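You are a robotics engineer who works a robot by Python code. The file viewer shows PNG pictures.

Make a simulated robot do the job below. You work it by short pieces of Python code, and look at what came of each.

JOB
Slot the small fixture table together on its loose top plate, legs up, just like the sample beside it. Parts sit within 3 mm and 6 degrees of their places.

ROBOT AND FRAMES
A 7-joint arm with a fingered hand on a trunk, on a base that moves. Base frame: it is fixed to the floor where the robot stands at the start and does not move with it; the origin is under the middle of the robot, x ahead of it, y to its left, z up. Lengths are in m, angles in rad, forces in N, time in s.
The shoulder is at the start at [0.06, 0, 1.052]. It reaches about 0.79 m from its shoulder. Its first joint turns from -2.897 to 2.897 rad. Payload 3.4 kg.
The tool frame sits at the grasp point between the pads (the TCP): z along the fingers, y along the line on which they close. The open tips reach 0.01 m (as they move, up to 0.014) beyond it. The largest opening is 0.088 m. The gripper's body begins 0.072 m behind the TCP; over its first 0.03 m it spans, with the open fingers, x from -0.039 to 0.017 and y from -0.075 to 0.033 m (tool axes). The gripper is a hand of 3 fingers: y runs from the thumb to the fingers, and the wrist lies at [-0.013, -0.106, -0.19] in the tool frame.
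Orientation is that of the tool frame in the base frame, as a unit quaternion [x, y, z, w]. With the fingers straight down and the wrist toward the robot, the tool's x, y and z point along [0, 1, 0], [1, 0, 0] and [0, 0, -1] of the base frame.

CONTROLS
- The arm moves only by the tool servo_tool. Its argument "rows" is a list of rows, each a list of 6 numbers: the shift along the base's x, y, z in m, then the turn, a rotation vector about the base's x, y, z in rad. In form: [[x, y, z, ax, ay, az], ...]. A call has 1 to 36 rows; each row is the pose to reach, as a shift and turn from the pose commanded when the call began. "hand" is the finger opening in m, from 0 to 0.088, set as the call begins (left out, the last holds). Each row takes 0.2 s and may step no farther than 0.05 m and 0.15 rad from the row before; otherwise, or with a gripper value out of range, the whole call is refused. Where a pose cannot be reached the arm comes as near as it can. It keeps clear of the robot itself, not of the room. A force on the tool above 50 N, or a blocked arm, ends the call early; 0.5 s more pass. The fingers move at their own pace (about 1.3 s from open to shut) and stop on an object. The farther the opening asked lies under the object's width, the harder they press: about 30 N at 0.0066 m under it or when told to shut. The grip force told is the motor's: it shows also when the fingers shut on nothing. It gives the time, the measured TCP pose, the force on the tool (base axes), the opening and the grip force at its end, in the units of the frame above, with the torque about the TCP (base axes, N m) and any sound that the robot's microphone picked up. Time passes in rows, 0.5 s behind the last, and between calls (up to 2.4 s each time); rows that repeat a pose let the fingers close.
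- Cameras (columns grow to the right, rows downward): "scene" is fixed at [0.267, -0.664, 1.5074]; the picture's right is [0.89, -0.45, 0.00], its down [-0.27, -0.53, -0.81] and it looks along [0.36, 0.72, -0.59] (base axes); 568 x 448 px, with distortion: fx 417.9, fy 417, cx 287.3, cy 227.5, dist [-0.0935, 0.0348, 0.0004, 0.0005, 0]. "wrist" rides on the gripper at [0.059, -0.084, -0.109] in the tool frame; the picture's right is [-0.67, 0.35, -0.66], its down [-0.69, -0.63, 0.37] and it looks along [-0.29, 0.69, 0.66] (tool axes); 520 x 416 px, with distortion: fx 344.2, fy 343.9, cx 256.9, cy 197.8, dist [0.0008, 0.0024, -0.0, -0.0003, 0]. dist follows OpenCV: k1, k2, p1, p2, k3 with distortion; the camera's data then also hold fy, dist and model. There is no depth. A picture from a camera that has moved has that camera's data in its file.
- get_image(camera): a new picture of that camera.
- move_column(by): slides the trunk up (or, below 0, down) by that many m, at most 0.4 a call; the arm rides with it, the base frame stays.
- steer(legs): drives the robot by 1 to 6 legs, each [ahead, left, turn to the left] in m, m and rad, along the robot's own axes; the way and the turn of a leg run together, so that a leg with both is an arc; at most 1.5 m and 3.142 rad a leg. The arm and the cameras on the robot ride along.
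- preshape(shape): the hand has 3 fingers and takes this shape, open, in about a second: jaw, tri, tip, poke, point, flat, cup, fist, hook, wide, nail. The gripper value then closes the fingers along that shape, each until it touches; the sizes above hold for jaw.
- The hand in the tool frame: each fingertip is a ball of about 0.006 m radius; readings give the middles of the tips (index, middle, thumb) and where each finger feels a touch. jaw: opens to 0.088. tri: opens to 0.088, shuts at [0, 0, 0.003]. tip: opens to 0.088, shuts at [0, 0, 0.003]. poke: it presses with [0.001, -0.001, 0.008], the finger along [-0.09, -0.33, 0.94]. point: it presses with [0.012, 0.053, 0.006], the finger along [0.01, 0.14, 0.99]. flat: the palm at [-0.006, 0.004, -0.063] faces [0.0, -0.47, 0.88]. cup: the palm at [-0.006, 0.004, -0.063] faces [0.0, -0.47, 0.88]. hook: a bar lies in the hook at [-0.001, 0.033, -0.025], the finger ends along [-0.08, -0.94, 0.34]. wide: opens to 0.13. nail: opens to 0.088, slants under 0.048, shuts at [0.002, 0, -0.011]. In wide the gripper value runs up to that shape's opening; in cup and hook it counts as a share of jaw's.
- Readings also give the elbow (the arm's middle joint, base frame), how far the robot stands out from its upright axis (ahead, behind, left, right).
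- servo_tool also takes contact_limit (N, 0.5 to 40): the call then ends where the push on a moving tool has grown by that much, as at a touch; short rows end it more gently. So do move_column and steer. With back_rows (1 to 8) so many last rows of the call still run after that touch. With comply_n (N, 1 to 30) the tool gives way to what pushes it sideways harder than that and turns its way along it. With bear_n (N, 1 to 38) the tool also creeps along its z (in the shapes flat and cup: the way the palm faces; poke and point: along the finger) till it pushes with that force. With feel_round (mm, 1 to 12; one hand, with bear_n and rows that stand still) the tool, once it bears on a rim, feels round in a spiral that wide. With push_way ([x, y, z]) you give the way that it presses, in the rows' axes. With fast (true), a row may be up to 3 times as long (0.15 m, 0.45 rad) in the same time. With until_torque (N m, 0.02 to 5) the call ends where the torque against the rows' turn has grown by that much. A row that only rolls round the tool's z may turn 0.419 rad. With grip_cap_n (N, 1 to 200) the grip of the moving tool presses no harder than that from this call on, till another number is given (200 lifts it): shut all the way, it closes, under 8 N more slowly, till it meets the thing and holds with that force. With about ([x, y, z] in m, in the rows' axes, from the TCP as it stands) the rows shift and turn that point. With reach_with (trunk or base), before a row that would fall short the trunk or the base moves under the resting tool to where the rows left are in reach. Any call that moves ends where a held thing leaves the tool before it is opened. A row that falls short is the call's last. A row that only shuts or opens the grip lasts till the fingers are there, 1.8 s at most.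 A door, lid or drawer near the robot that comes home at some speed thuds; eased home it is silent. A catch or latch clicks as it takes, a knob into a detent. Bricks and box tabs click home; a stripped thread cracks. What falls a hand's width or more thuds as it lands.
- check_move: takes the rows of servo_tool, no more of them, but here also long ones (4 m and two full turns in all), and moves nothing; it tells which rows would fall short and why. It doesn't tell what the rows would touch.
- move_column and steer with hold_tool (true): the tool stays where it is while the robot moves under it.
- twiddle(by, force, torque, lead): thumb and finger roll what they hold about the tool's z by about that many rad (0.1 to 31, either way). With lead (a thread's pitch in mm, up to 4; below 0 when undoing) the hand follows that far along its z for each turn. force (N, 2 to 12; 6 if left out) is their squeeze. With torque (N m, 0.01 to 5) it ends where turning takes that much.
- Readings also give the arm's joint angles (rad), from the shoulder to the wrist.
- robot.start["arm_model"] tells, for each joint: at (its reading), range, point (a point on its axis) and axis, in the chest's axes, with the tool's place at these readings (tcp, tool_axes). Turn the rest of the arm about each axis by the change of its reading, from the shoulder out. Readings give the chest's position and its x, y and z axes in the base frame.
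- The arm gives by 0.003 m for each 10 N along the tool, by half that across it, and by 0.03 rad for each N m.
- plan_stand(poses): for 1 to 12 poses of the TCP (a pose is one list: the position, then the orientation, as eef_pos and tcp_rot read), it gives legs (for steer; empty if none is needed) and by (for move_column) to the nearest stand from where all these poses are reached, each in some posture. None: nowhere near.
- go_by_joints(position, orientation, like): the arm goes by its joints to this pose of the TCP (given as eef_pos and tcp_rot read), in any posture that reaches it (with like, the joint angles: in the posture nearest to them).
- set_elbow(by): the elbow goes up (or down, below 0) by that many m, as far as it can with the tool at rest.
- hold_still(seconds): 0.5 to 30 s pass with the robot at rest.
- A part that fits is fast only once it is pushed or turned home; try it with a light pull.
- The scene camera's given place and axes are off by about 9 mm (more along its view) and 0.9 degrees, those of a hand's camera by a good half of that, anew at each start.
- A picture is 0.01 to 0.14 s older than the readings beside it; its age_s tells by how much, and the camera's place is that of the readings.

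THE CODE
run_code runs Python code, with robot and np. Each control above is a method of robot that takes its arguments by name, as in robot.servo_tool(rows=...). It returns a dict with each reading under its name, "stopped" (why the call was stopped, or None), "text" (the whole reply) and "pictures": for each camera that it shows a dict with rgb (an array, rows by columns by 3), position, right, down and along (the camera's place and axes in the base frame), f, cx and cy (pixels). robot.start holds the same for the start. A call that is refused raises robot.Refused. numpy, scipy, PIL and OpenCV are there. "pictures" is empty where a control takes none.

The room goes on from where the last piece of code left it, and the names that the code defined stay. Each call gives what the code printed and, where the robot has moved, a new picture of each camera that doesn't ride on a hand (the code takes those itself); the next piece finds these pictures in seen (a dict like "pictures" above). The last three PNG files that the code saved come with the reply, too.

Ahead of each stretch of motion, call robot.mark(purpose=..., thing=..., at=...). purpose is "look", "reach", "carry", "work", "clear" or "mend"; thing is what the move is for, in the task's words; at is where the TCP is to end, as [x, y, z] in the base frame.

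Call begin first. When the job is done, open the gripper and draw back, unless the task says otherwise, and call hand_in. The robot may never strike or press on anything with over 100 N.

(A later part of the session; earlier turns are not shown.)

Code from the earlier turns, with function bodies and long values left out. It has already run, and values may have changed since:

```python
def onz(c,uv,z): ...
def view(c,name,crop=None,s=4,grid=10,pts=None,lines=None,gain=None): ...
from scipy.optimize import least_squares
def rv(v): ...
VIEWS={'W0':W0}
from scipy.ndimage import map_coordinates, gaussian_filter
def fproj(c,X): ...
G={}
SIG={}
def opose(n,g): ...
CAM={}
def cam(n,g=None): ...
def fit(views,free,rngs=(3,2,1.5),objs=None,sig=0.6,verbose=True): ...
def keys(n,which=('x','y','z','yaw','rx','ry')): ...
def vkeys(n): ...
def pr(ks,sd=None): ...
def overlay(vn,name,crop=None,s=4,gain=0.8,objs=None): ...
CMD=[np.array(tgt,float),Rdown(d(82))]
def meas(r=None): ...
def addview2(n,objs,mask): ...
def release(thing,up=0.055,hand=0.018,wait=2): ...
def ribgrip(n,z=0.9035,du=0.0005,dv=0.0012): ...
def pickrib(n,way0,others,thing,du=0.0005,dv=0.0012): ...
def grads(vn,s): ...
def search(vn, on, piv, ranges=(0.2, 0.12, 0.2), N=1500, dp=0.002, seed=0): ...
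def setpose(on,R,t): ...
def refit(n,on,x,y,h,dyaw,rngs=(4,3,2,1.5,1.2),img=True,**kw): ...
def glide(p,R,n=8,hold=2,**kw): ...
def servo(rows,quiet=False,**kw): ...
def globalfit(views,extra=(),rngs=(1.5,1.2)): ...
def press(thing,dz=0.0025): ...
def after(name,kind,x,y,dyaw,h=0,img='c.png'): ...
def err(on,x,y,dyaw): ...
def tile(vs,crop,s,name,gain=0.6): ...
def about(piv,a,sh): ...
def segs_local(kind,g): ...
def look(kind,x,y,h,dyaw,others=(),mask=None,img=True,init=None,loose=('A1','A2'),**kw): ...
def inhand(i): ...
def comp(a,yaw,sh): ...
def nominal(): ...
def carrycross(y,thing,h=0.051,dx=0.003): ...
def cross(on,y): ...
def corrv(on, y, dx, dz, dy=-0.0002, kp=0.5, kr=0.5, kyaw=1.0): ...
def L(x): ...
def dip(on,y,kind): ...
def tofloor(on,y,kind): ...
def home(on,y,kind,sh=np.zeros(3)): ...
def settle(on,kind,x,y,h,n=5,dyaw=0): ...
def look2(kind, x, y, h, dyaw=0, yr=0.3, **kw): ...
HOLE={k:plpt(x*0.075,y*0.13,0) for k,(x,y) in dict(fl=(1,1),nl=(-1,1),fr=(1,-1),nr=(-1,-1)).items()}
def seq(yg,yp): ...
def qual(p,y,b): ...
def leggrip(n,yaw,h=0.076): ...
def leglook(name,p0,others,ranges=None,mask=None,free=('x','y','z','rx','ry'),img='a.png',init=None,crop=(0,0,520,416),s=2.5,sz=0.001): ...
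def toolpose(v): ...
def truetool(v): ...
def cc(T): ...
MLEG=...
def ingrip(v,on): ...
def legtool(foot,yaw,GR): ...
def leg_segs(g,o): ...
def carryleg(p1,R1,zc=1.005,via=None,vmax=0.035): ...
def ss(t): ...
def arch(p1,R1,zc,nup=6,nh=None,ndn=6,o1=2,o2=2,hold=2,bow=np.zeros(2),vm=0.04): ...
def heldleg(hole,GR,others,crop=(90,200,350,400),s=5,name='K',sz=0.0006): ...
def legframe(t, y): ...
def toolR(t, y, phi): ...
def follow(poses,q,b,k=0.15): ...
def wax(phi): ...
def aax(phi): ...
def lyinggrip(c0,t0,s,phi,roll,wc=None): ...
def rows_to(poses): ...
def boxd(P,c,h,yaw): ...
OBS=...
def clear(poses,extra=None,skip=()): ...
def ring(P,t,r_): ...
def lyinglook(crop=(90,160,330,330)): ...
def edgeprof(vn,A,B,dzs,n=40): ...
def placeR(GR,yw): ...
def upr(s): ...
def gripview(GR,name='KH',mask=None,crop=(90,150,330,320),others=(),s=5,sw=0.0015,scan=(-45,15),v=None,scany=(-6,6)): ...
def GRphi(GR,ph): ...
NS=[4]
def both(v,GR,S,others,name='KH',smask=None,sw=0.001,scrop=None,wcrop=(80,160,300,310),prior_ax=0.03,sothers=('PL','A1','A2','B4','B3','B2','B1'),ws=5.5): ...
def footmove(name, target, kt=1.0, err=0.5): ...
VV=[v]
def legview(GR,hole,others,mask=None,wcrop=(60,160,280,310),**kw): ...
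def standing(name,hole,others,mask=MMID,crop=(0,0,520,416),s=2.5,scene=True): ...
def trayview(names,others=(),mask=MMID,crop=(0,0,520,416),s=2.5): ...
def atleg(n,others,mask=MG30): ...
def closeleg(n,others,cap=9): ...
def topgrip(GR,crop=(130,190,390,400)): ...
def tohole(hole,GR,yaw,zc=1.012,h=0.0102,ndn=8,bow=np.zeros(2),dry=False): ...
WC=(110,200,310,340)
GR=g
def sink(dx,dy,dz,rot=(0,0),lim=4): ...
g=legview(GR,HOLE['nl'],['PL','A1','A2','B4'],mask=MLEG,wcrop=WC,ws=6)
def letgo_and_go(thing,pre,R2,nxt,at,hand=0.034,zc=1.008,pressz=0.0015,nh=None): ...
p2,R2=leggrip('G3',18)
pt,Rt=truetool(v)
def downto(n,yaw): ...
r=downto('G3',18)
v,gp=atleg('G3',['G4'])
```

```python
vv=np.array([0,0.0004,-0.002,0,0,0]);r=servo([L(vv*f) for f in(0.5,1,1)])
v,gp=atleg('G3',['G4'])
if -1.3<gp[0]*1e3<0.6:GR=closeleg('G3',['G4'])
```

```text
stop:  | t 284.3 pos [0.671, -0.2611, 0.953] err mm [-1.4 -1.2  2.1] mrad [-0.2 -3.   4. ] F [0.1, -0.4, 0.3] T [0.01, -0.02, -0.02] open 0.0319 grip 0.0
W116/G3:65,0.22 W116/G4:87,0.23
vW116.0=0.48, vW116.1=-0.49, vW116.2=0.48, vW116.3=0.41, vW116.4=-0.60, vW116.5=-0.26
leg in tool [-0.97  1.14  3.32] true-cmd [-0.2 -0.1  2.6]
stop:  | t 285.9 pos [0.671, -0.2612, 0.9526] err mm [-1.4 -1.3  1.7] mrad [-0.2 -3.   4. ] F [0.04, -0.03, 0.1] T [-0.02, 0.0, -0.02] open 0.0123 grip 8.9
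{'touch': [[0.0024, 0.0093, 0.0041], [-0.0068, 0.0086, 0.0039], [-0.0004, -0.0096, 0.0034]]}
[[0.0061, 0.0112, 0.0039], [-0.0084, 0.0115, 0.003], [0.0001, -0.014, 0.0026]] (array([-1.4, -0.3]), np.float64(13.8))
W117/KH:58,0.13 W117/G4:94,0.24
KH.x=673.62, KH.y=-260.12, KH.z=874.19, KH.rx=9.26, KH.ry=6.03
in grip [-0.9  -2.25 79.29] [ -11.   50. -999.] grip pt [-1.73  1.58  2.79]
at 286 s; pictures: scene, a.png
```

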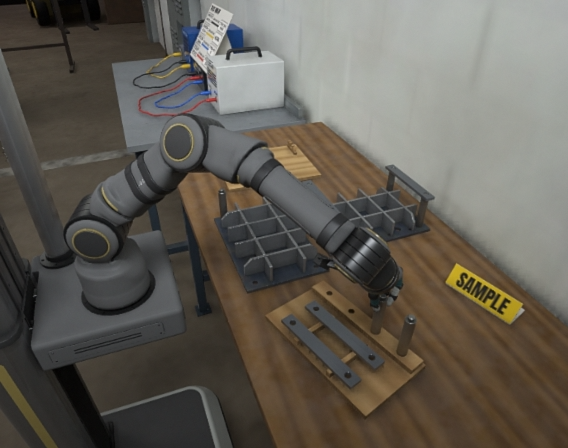

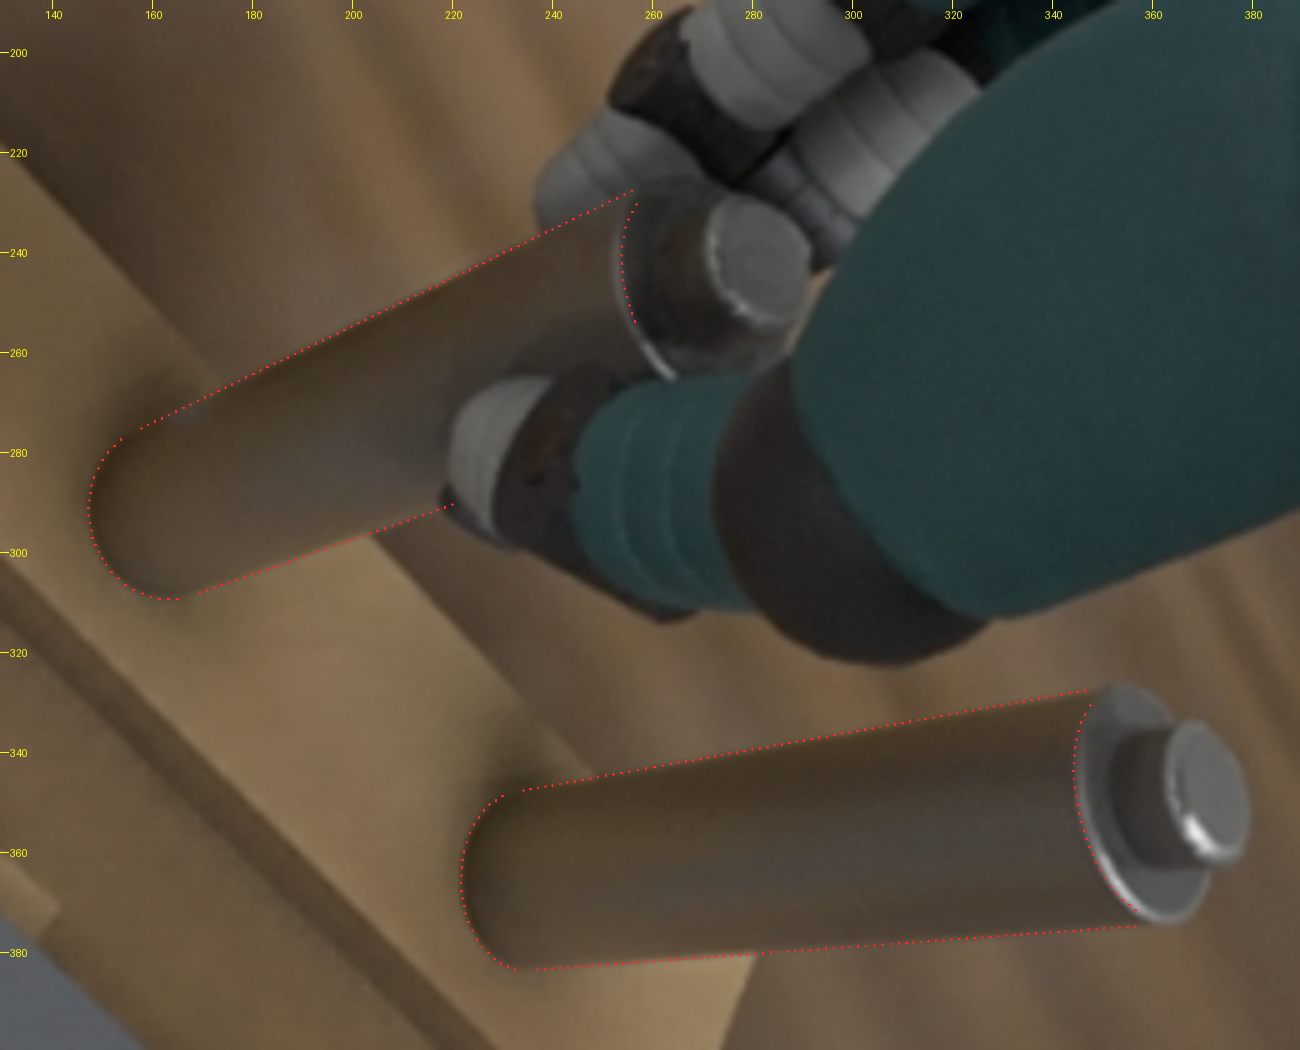

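```python
sh=CMD[1]@np.array([-0.0009,0,0])
robot.mark(purpose='reach',thing='leg',at=list(map(float,CMD[0]+sh)))
r=servo([[0]*6]+[L(np.r_[sh*f,0,0,0]) for f in(0.5,1,1)],hand=0.027)
v,gp=atleg('G3',['G4'],mask=[[(208,305),(212,276),(250,268),(283,266),(290,240),(300,215),(270,216),(236,230),(238,200),(296,150),(362,122),(380,113),(520,140),(520,410),(424,281),(330,327),(305,338),(280,330),(255,335),(228,320)]])
if -0.5<gp[0]*1e3<1.1:GR=closeleg('G3',['G4'])
```

```text
stop:  | t 287.9 pos [0.6722, -0.2623, 0.9518] err mm [-0.5 -1.5  0.9] mrad [ 2.6 -2.6  4.1] F [-0.5, 0.2, -0.5] T [-0.04, 0.02, -0.04] open 0.0271 grip 0.1
W118/G3:66,0.26 W118/G4:83,0.25
vW118.0=0.83, vW118.1=-1.09, vW118.2=0.51, vW118.3=1.08, vW118.4=-0.60, vW118.5=-1.73
leg in tool [0.2  1.55 3.16] true-cmd [-0.5 -0.5  2.4]
stop:  | t 289.1 pos [0.6723, -0.2623, 0.9514] err mm [-0.4 -1.5  0.5] mrad [-0.2 -3.   4. ] F [0.05, -0.02, 0.17] T [0.03, 0.01, -0.02] open 0.0128 grip 6.7
{'touch': [[0.0038, 0.0093, 0.0035], [-0.0058, 0.0073, 0.0032], [-0.0001, -0.0099, 0.0021]]}
[[0.0052, 0.013, 0.0033], [-0.0097, 0.0099, 0.0029], [-0.0002, -0.0146, 0.0015]] (array([ 0.2, -0.4]), np.float64(14.3))
W119/KH:64,0.14 W119/G4:93,0.27
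KH.x=673.57, KH.y=-260.18, KH.z=874.18, KH.rx=3.06, KH.ry=5.91
in grip [ 0.62 -2.2  78.77] [  -4.   52. -999.] grip pt [0.32 1.75 2.79]
at 289 s; pictures: scene, a.png
```

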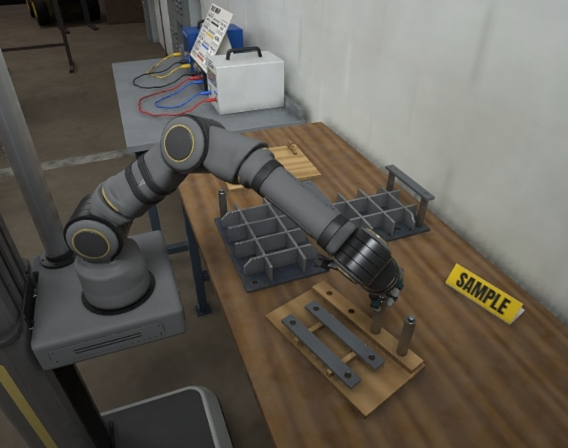

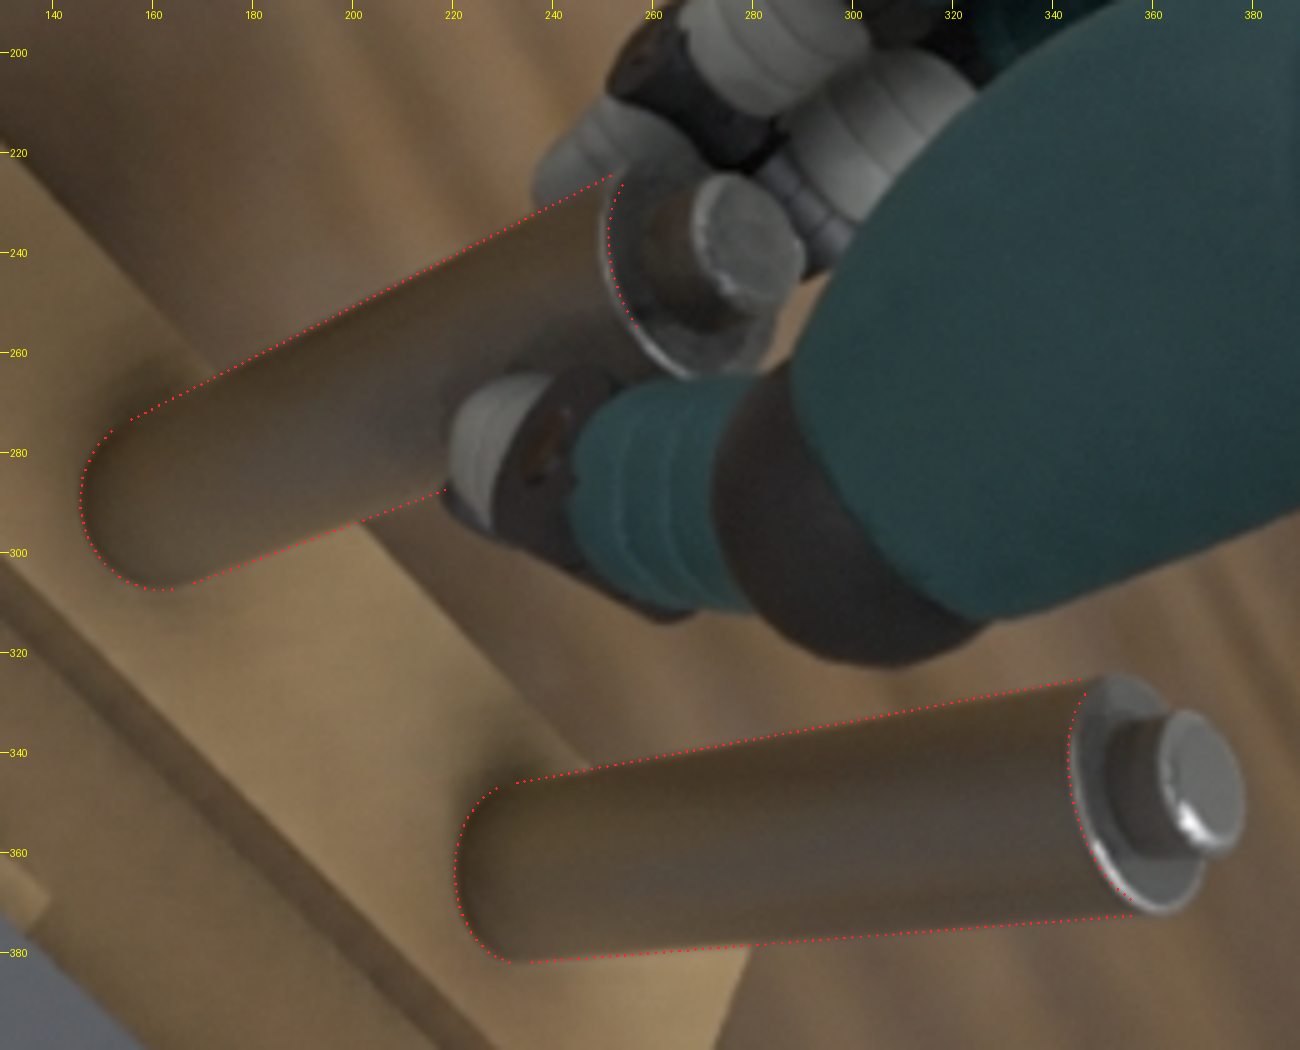

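```python
r=tohole(HOLE['fr'],GR,65,zc=0.980,h=0.0095,ndn=7)
if r:g=legview(GR,HOLE['fr'],['PL','A1','B1','B2','A2'],mask=MLEG,wcrop=(60,170,310,360),ws=5)
```

```text
21 {'table': (8.2, 18, 19), 'ribsL': (21.0, 20, 20), 'ribsC': (17.0, 20, 20), 'sbar': (31.6, 18, 7)}
0.0 0.67 [0.08, 0.52, -0.38, 1.63, 0.94, 1.26, -2.06]
every row is in reach
fingertips at the last pose, as now bent (base frame): [[0.676, -0.018, 0.944]
stop:  | t 293.4 pos [0.6763, -0.0316, 0.9472] err mm [0.3 0.4 0.3] mrad [5.6 6.  0.9] F [0.03, 0.02, -2.27] T [0.0, 0.01, 0.01] open 0.0094 grip 9.0
{'touch': [[0.0047, 0.01, 0.0047], [-0.0063, 0.0071, 0.0035], [-0.0001, -0.0086, 0.0023]]}
[[0.0052, 0.013, 0.0033], [-0.01, 0.0101, 0.0034], [-0.0001, -0.014, 0.0028]] [-0.037, 0.557, -0.532, 1.627, 1.016, 1.321, -2.091]
W120/PL:134,0.19 W120/A1:230,0.12 W120/B1:219,0.24 W120/B2:243,0.20 W120/A2:79,0.44
W120/KH:31,0.15 S12/KH:11,0.33
in grip foot [ 0.81 -2.19 78.77] axis [  -5.   53. -999.] phi 0.3 grip pt [0.46 1.88 2.79] h 76.1 sd [1.14, 0.85, 0.6, 11.09, 14.03]
foot [ 0.6772 -0.0284  0.8683] axis [ 0.008 -0.006  1.   ]
foot-hole [0.75 1.7  9.66] tip [0.7  1.74 3.16] lean [ 8. -6.] tool err [1.4 1.  0.1]
at 293 s; pictures: scene, a.png, b.png
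```

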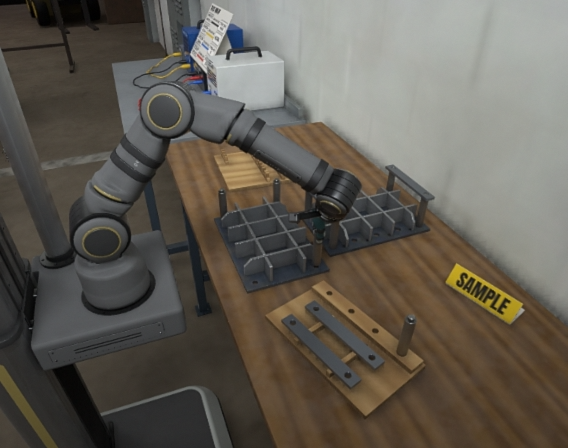

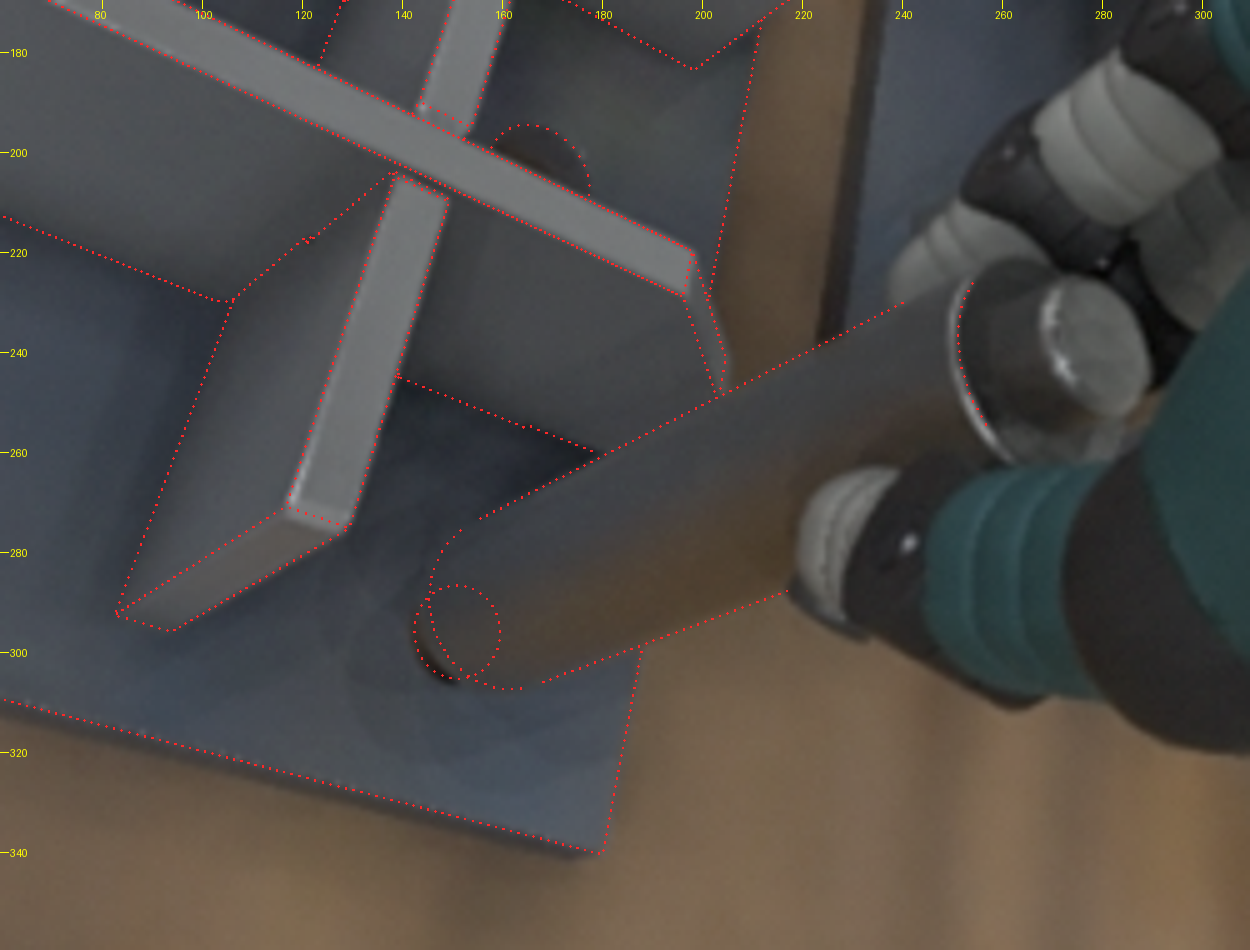

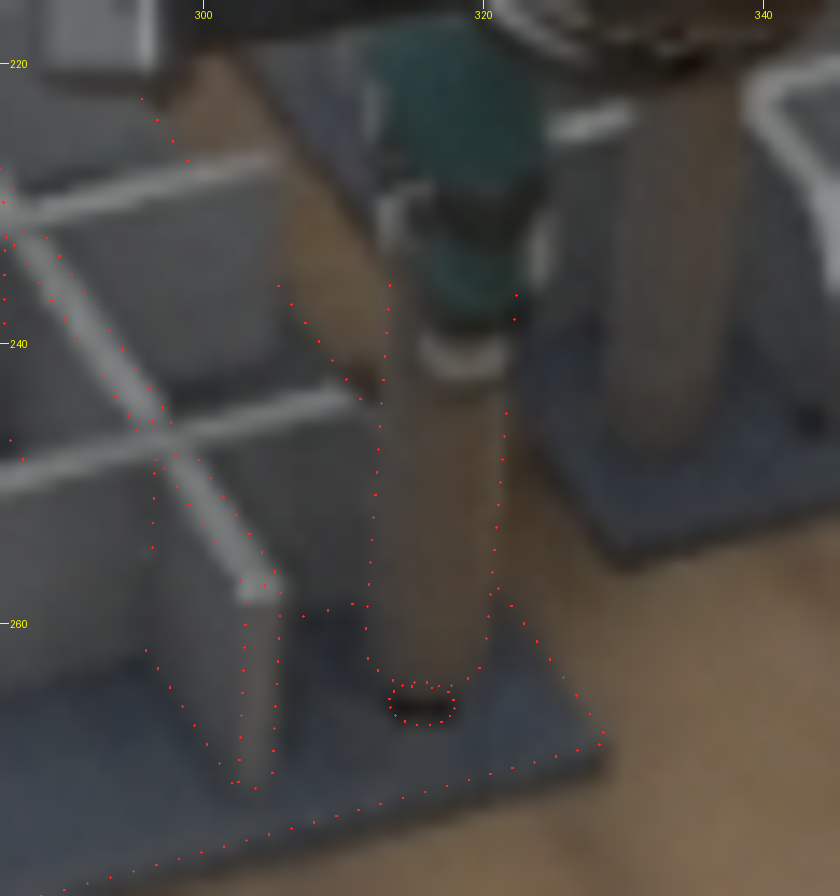

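```python
def enh(v,crop,name='a.png',s=12,lines=None,avg=None):
    img=CAM[v]['c']['rgb'].astype(float) if avg is None else avg;x0,y0,x1,y1=crop;sub=img[y0:y1,x0:x1];lo,hi=np.percentile(sub.reshape(-1,3),[1,97],axis=0)
    view(np.clip((img-lo)/(hi-lo)*230+10,0,255).astype(np.uint8),name,crop,s,lines=lines)
v=VV[0];c=cam(v);Rk,tk=opose('KH',G);t=Rk[:,2]
def ringz(P,r_):th=np.linspace(0,2*np.pi,33);return P+r_*np.c_[np.cos(th),np.sin(th),0*th]
avg=np.mean([robot.get_image(camera='wrist')['pictures']['wrist']['rgb'] for i in range(4)],0)
enh(v,(120,255,210,325),'b.png',avg=avg)
enh(v,(120,255,210,325),'a.png',avg=avg,lines=[fproj(c,ringz(tk+t*0.001,0.01)),fproj(c,ringz(tk-t*0.0055,0.005)),fproj(c,ringz(HOLE['fr'],0.0055))])
```

```text
at 293 s; pictures: b.png, a.png
```

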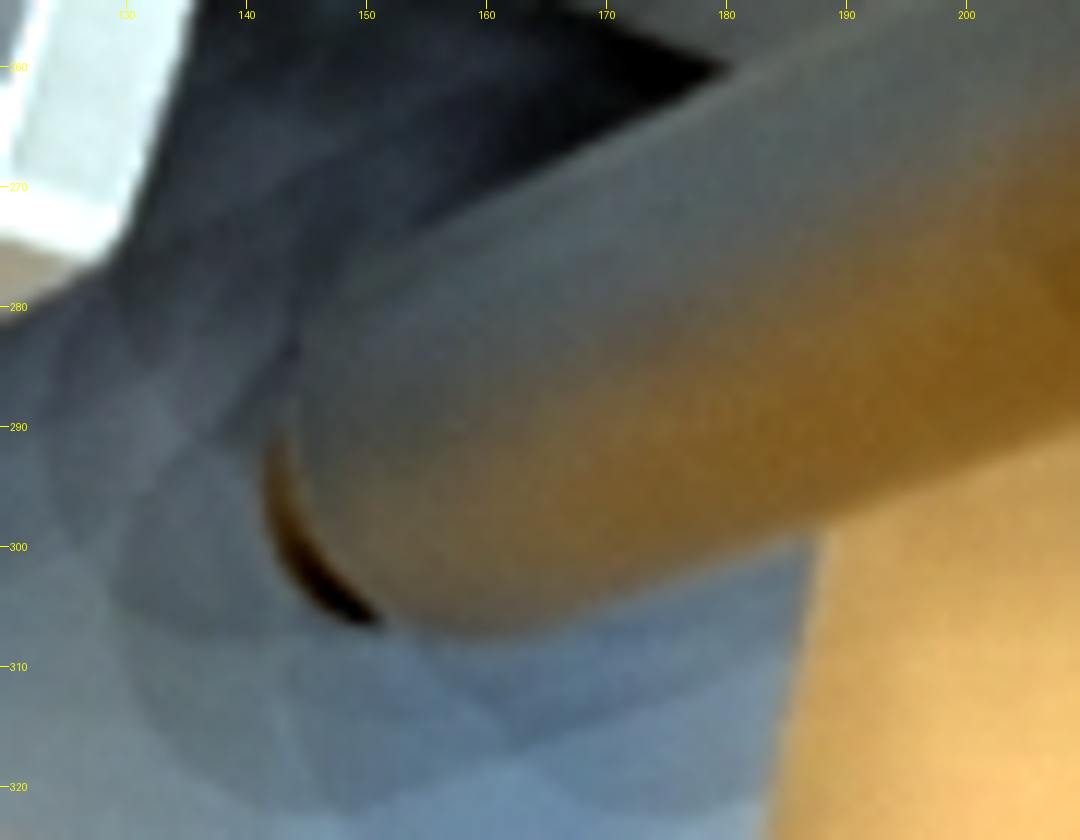

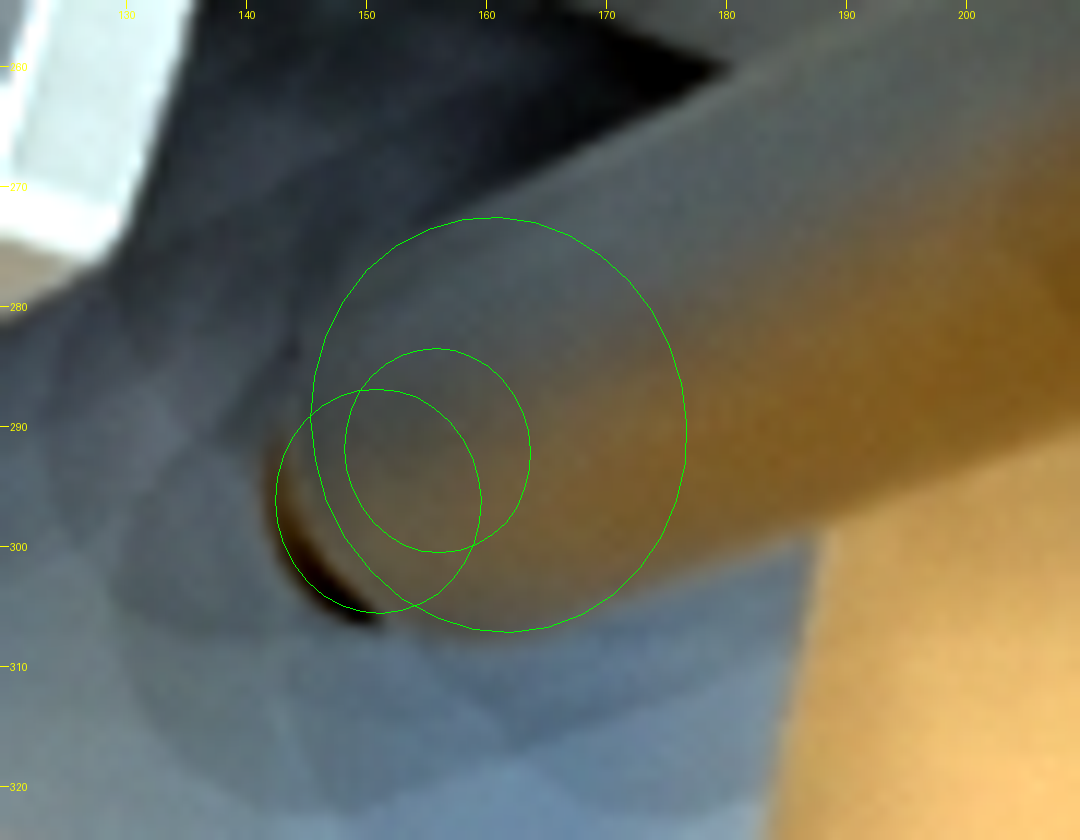

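```python
_av2=addview2
def addview2(n,objs,mask):
    _av2(n,objs,mask)
    if ENH[0]:
        avg=np.mean([VIEWS[n]['rgb']]+[robot.get_image(camera='wrist')['pictures']['wrist']['rgb'] for i in range(3)],0)
        CAM[n]['img']=gaussian_filter(avg,(0.5,0.5,0))*2.6
ENH=[True]
g=legview(GR,HOLE['fr'],['PL','A1','B1','B2'],mask=MLEG,wcrop=(110,210,310,340),ws=6)
```

```text
W121/PL:180,0.31 W121/A1:271,0.15 W121/B1:234,0.25 W121/B2:273,0.18
W121/KH:52,0.16 S13/KH:12,0.35
in grip foot [ 0.63 -1.73 78.76] axis [  -3.   48. -999.] phi 0.2 grip pt [0.41 1.93 2.79] h 76.1 sd [0.94, 0.62, 0.59, 8.44, 12.22]
foot [ 0.6774 -0.0282  0.8685] axis [ 0.004 -0.01   1.   ]
foot-hole [0.97 1.89 9.89] tip [0.94 1.96 3.39] lean [  4. -10.] tool err [1.3 0.9 0.3]
at 293 s; pictures: a.png, b.png
```

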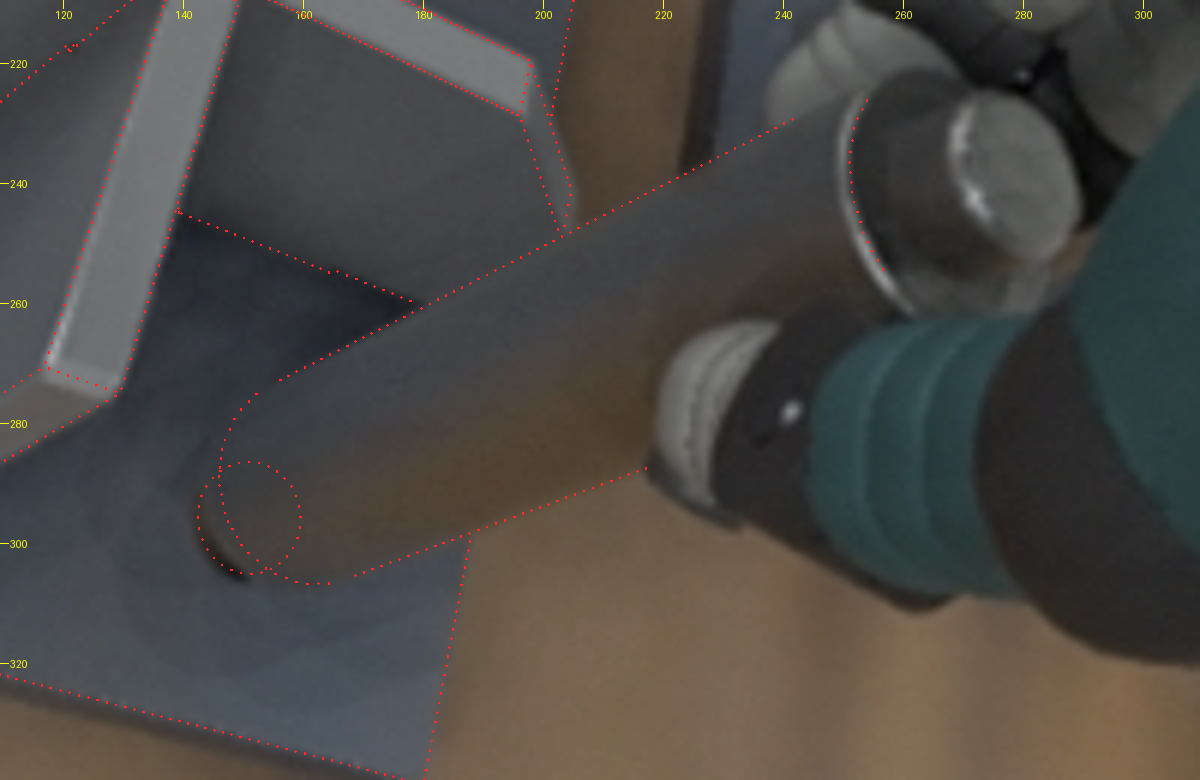

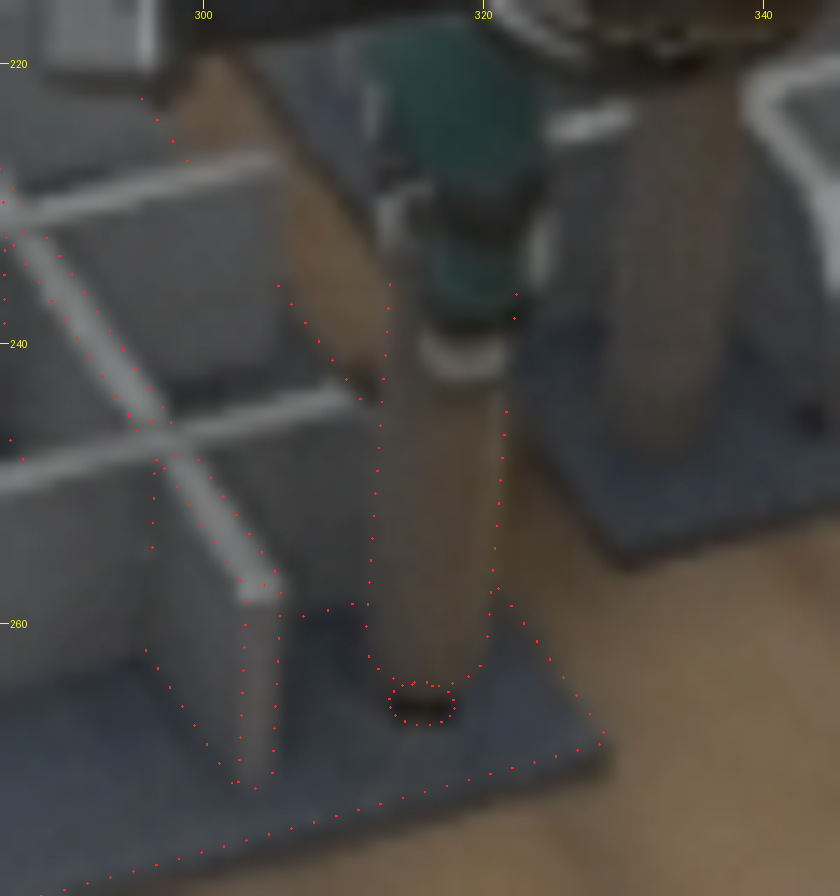

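```python
def circ(c,pts,z,r_):
    P=onz(c,pts,z)[:,:2];s=least_squares(lambda x:np.linalg.norm(P-x,axis=1)-r_,P.mean(0)+np.array([0.6,0.5])*r_*0.7,x_scale=1e-3);return s.x,np.round(s.fun*1e3,2)
c=cam(VV[0]);zp=HOLE['fr'][2]
hc,res_=circ(c,[(141.3,292),(141.3,297),(143,302),(146,305.3),(150,307)],zp,0.0055);print((hc-HOLE['fr'][:2])*1e3,res_)
for h in(0.0087,0.0097,0.0107):
    fc,res_=circ(c,[(143.8,288),(144.3,293),(146.2,298.5),(149,303),(152.5,306.3),(159,308.3),(166,307.3),(145.5,280),(149,276.3)],zp+h+0.001,0.01005);print(h,(fc-hc)*1e3,(fc-HOLE['fr'][:2])*1e3,res_)
# same check on the grip picture, where the foot's height is known
c=cam('W119');enh('W119',(120,255,210,325),'a.png',lines=[fproj(c,ringz(opose('G3',G)[1]+[0,0,0.001],0.01))])
```

```text
[-0.87106912 -0.61596813] [ 0.49 -0.19 -0.28 -0.03  0.42]
0.0087 [1.06985617 1.97705867] [0.19878705 1.36109054] [-0.05 -0.25 -0.29 -0.07  0.2   0.22  0.36  0.49  0.32]
0.0097 [0.63073571 1.68630777] [-0.24033341  1.07033964] [-0.05 -0.24 -0.28 -0.07  0.2   0.2   0.32  0.47  0.28]
0.0107 [0.19171122 1.39565523] [-0.6793579  0.7796871] [-0.05 -0.23 -0.26 -0.06  0.2   0.18  0.27  0.44  0.23]
at 293 s; pictures: a.png
```

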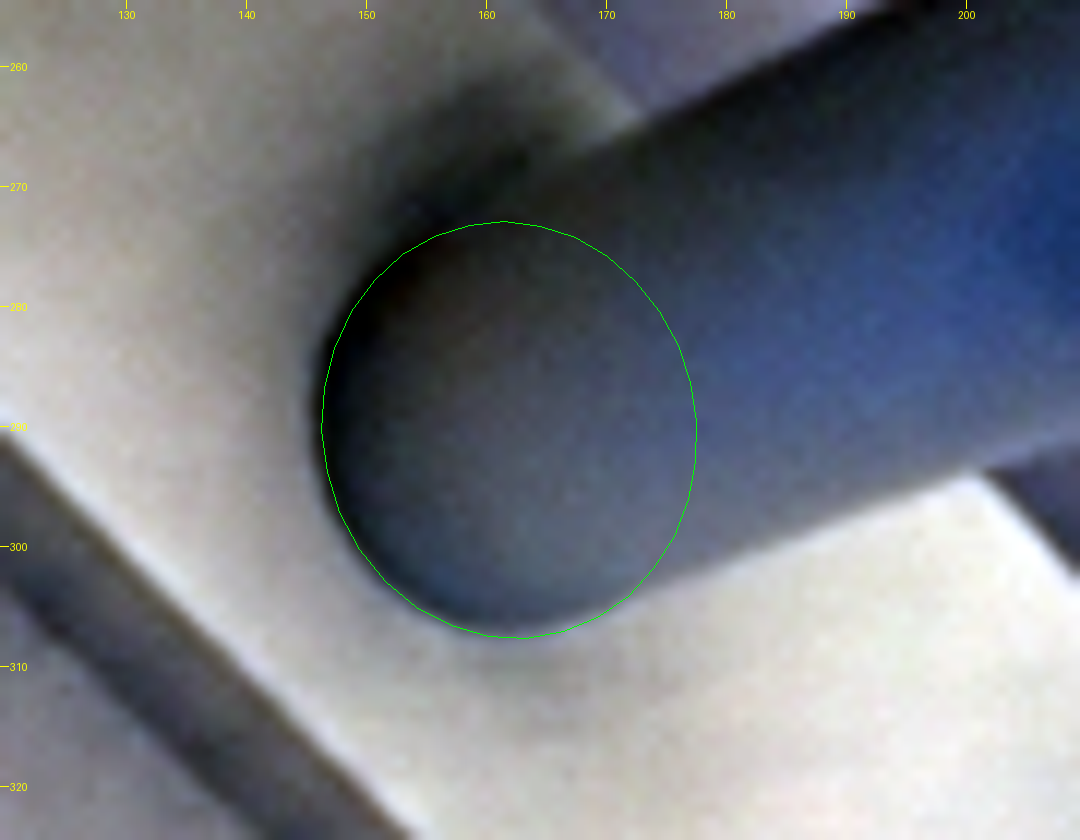

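```python
GR=(GR[0]+np.array([0.0004,-0.0006,0.0003]),GR[1])
vv=np.array([-0.0001,-0.0009,-0.0016,0,0,0]);r=servo([L(vv*f) for f in(0.35,0.75,1,1)])
g=legview(GR,HOLE['fr'],['PL','A1','B1'],mask=MLEG,wcrop=(110,210,310,340),ws=6)
v=VV[0];c=cam(v);Rk,tk=opose('KH',G);t=Rk[:,2]
enh(v,(120,255,210,325),'b.png',avg=CAM[v]['img'],lines=[fproj(c,ringz(tk+t*0.001,0.01)),fproj(c,ringz(HOLE['fr'],0.0055))])
```

```text
stop:  | t 294.3 pos [0.6761, -0.0336, 0.9459] err mm [ 0.2 -0.7  0.6] mrad [ 5.6  6.  -1.1] F [-0.5, 0.1, -2.2] T [-0.01, 0.01, 0.01] open 0.0094 grip 8.9
{'touch': [[0.0038, 0.0107, 0.0034], [-0.006, 0.0079, 0.0042], [-0.0001, -0.0088, 0.0026]]}
W122/PL:168,0.20 W122/A1:269,0.13 W122/B1:239,0.21
W122/KH:61,0.27 S14/KH:9,0.26
in grip foot [ 1.21 -2.37 79.39] axis [  -7.   48. -999.] phi 0.4 grip pt [0.66 1.33 2.75] h 76.7 sd [0.44, 0.32, 0.53, 4.87, 5.68]
foot [ 0.6764 -0.0302  0.8664] axis [ 0.007 -0.01   1.   ]
foot-hole [-0.11 -0.03  7.8 ] tip [-0.16  0.04  1.3 ] lean [  7. -10.] tool err [1.1 0.3 0.5]
at 294 s; pictures: scene, a.png, b.png
```

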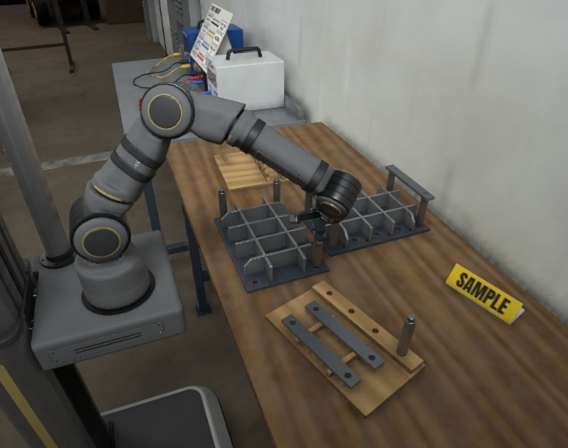

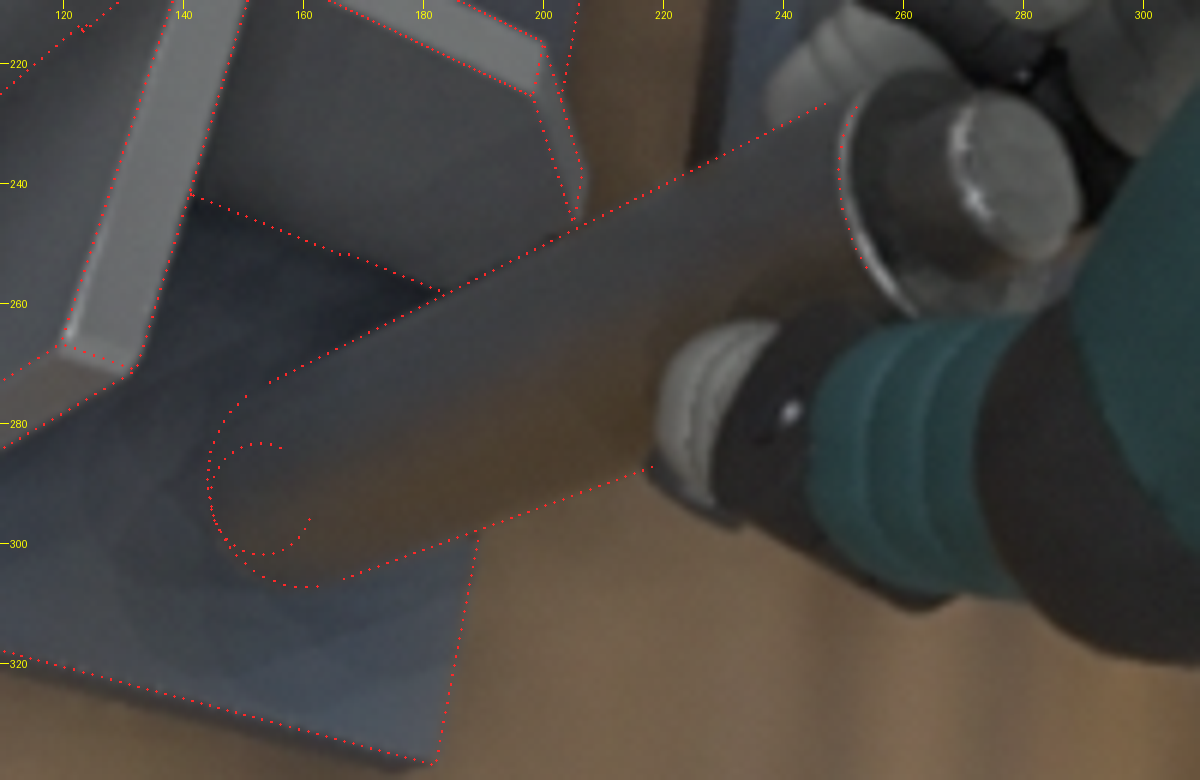

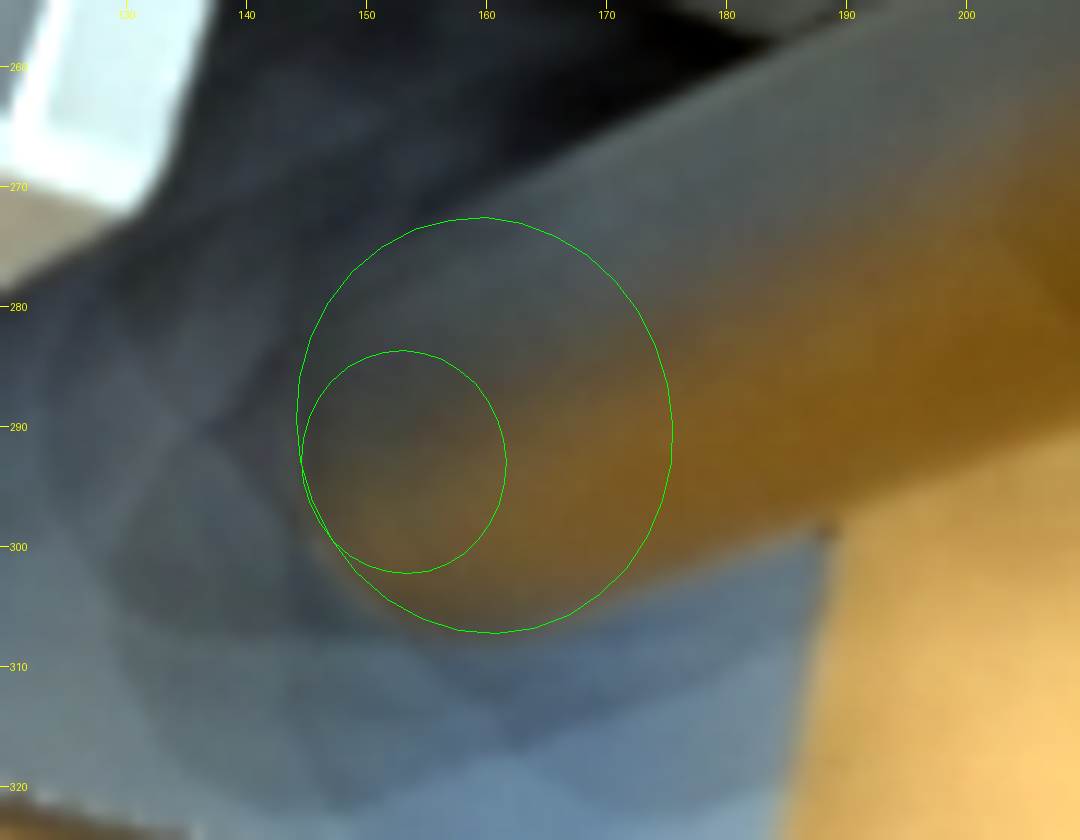

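```python
GR=g
r=sink(0.0,0.1,9.8)
g=legview(GR,HOLE['fr'],['PL','A1','B1'],mask=MLEG,wcrop=(110,210,310,340),ws=6)
```

```text
stop: stopped in row 7: the force on the tool changed by as much as was asked; the commanded pose now lies on the row's line, as far along as the tool got | t 296.2 pos [0.6756, -0.0344, 0.9419] err mm [-0.3 -1.6 -0. ] mrad [ 5.6  6.  -1.1] F [-0.3, 0.3, -0.3] T [0.0, -0.03, 0.0] open 0.0106 grip 9.4
{'touch': [[0.0027, 0.0102, 0.0042], [-0.007, 0.0079, 0.0023], [-0.0006, -0.0088, 0.0023]]}
W123/PL:168,0.17 W123/A1:269,0.14 W123/B1:242,0.19
W123/KH:33,0.38 S15/KH:10,0.61
in grip foot [ 0.69 -1.66 79.08] axis [  -6.   40. -999.] phi 0.3 grip pt [0.26 1.41 2.75] h 76.4 sd [0.43, 0.56, 0.55, 7.5, 5.53]
foot [ 0.6768 -0.0294  0.8633] axis [ 0.003 -0.017  1.   ]
foot-hole [0.31 0.75 4.72] tip [ 0.29  0.86 -1.78] lean [  3. -17.] tool err [0.8 0.6 0.5]
at 296 s; pictures: scene, a.png, b.png
```

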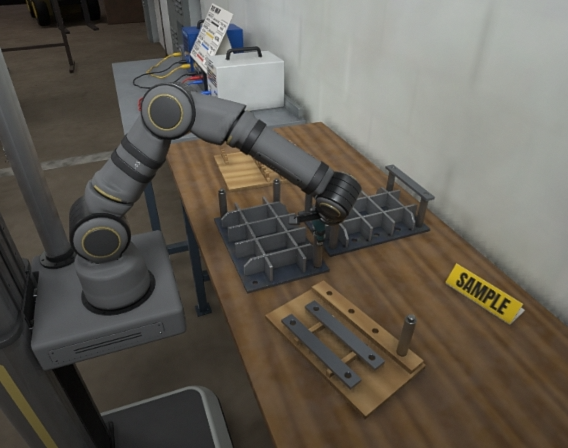

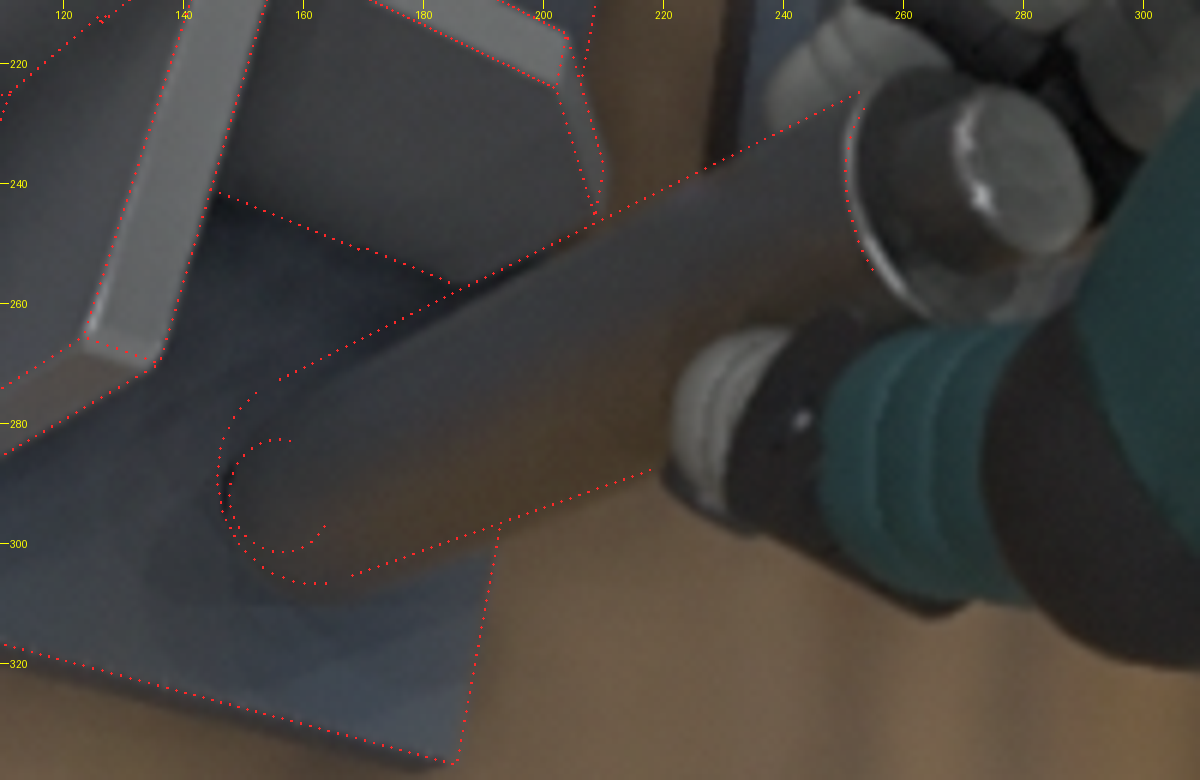

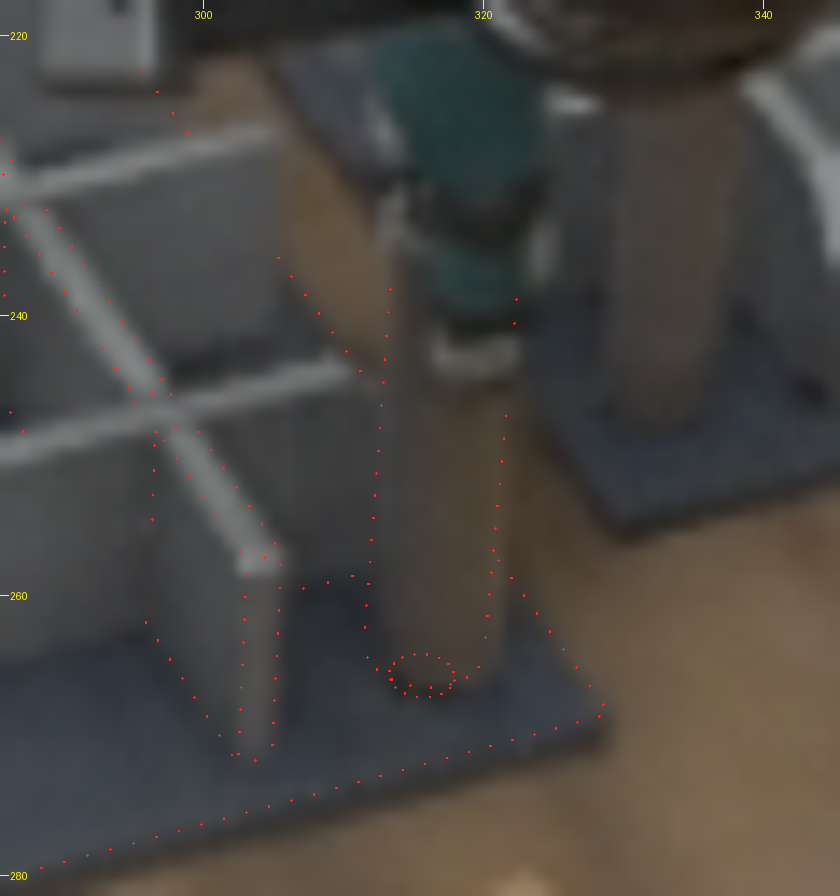

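```python
v=VV[0];sn='S%d'%(NS[0]-1);fr=keys('KH',('x','y','z','rx','ry'));SIG['KH.z']=(HOLE['fr'][2]+0.0055,0.0006)
def report(hole):
    Rk,tk=opose('KH',G);g=ingrip(VV[0],'KH');HG=-(g[0]-[-0.001,0,0.0027])@g[1]
    print('foot-hole',np.round((tk-hole)*1e3,2),'lean',np.round(Rk[:2,2]*1e3),'in grip',np.round(g[0]*1e3,2),np.round(g[1]*1e3),'grip pt',np.round((g[0]+g[1]*HG)*1e3,2));return g
G['KH.x']+=0.0015;G['KH.y']-=0.001;G['KH.ry']-=0.015;G['KH.rx']-=0.01
fit([v,sn],fr,rngs=(4,3,2,1.5,1.2),objs=['KH']);g=report(HOLE['fr'])
c=cam(v);Rk,tk=opose('KH',G);t=Rk[:,2];overlay(v,'a.png',(110,210,310,340),6)
enh(v,(120,255,210,325),'b.png',avg=CAM[v]['img'],lines=[fproj(c,ringz(tk+t*0.001,0.01)),fproj(c,ringz(HOLE['fr'],0.0055))])
```

```text
W123/KH:66,0.29 S15/KH:13,0.40
foot-hole [ 0.91 -1.77  5.26] lean [ 2. 19.] in grip [-0.91 -3.67 78.42] [  11.   72. -997.] grip pt [-0.08  1.81  2.84]
at 296 s; pictures: a.png, b.png
```

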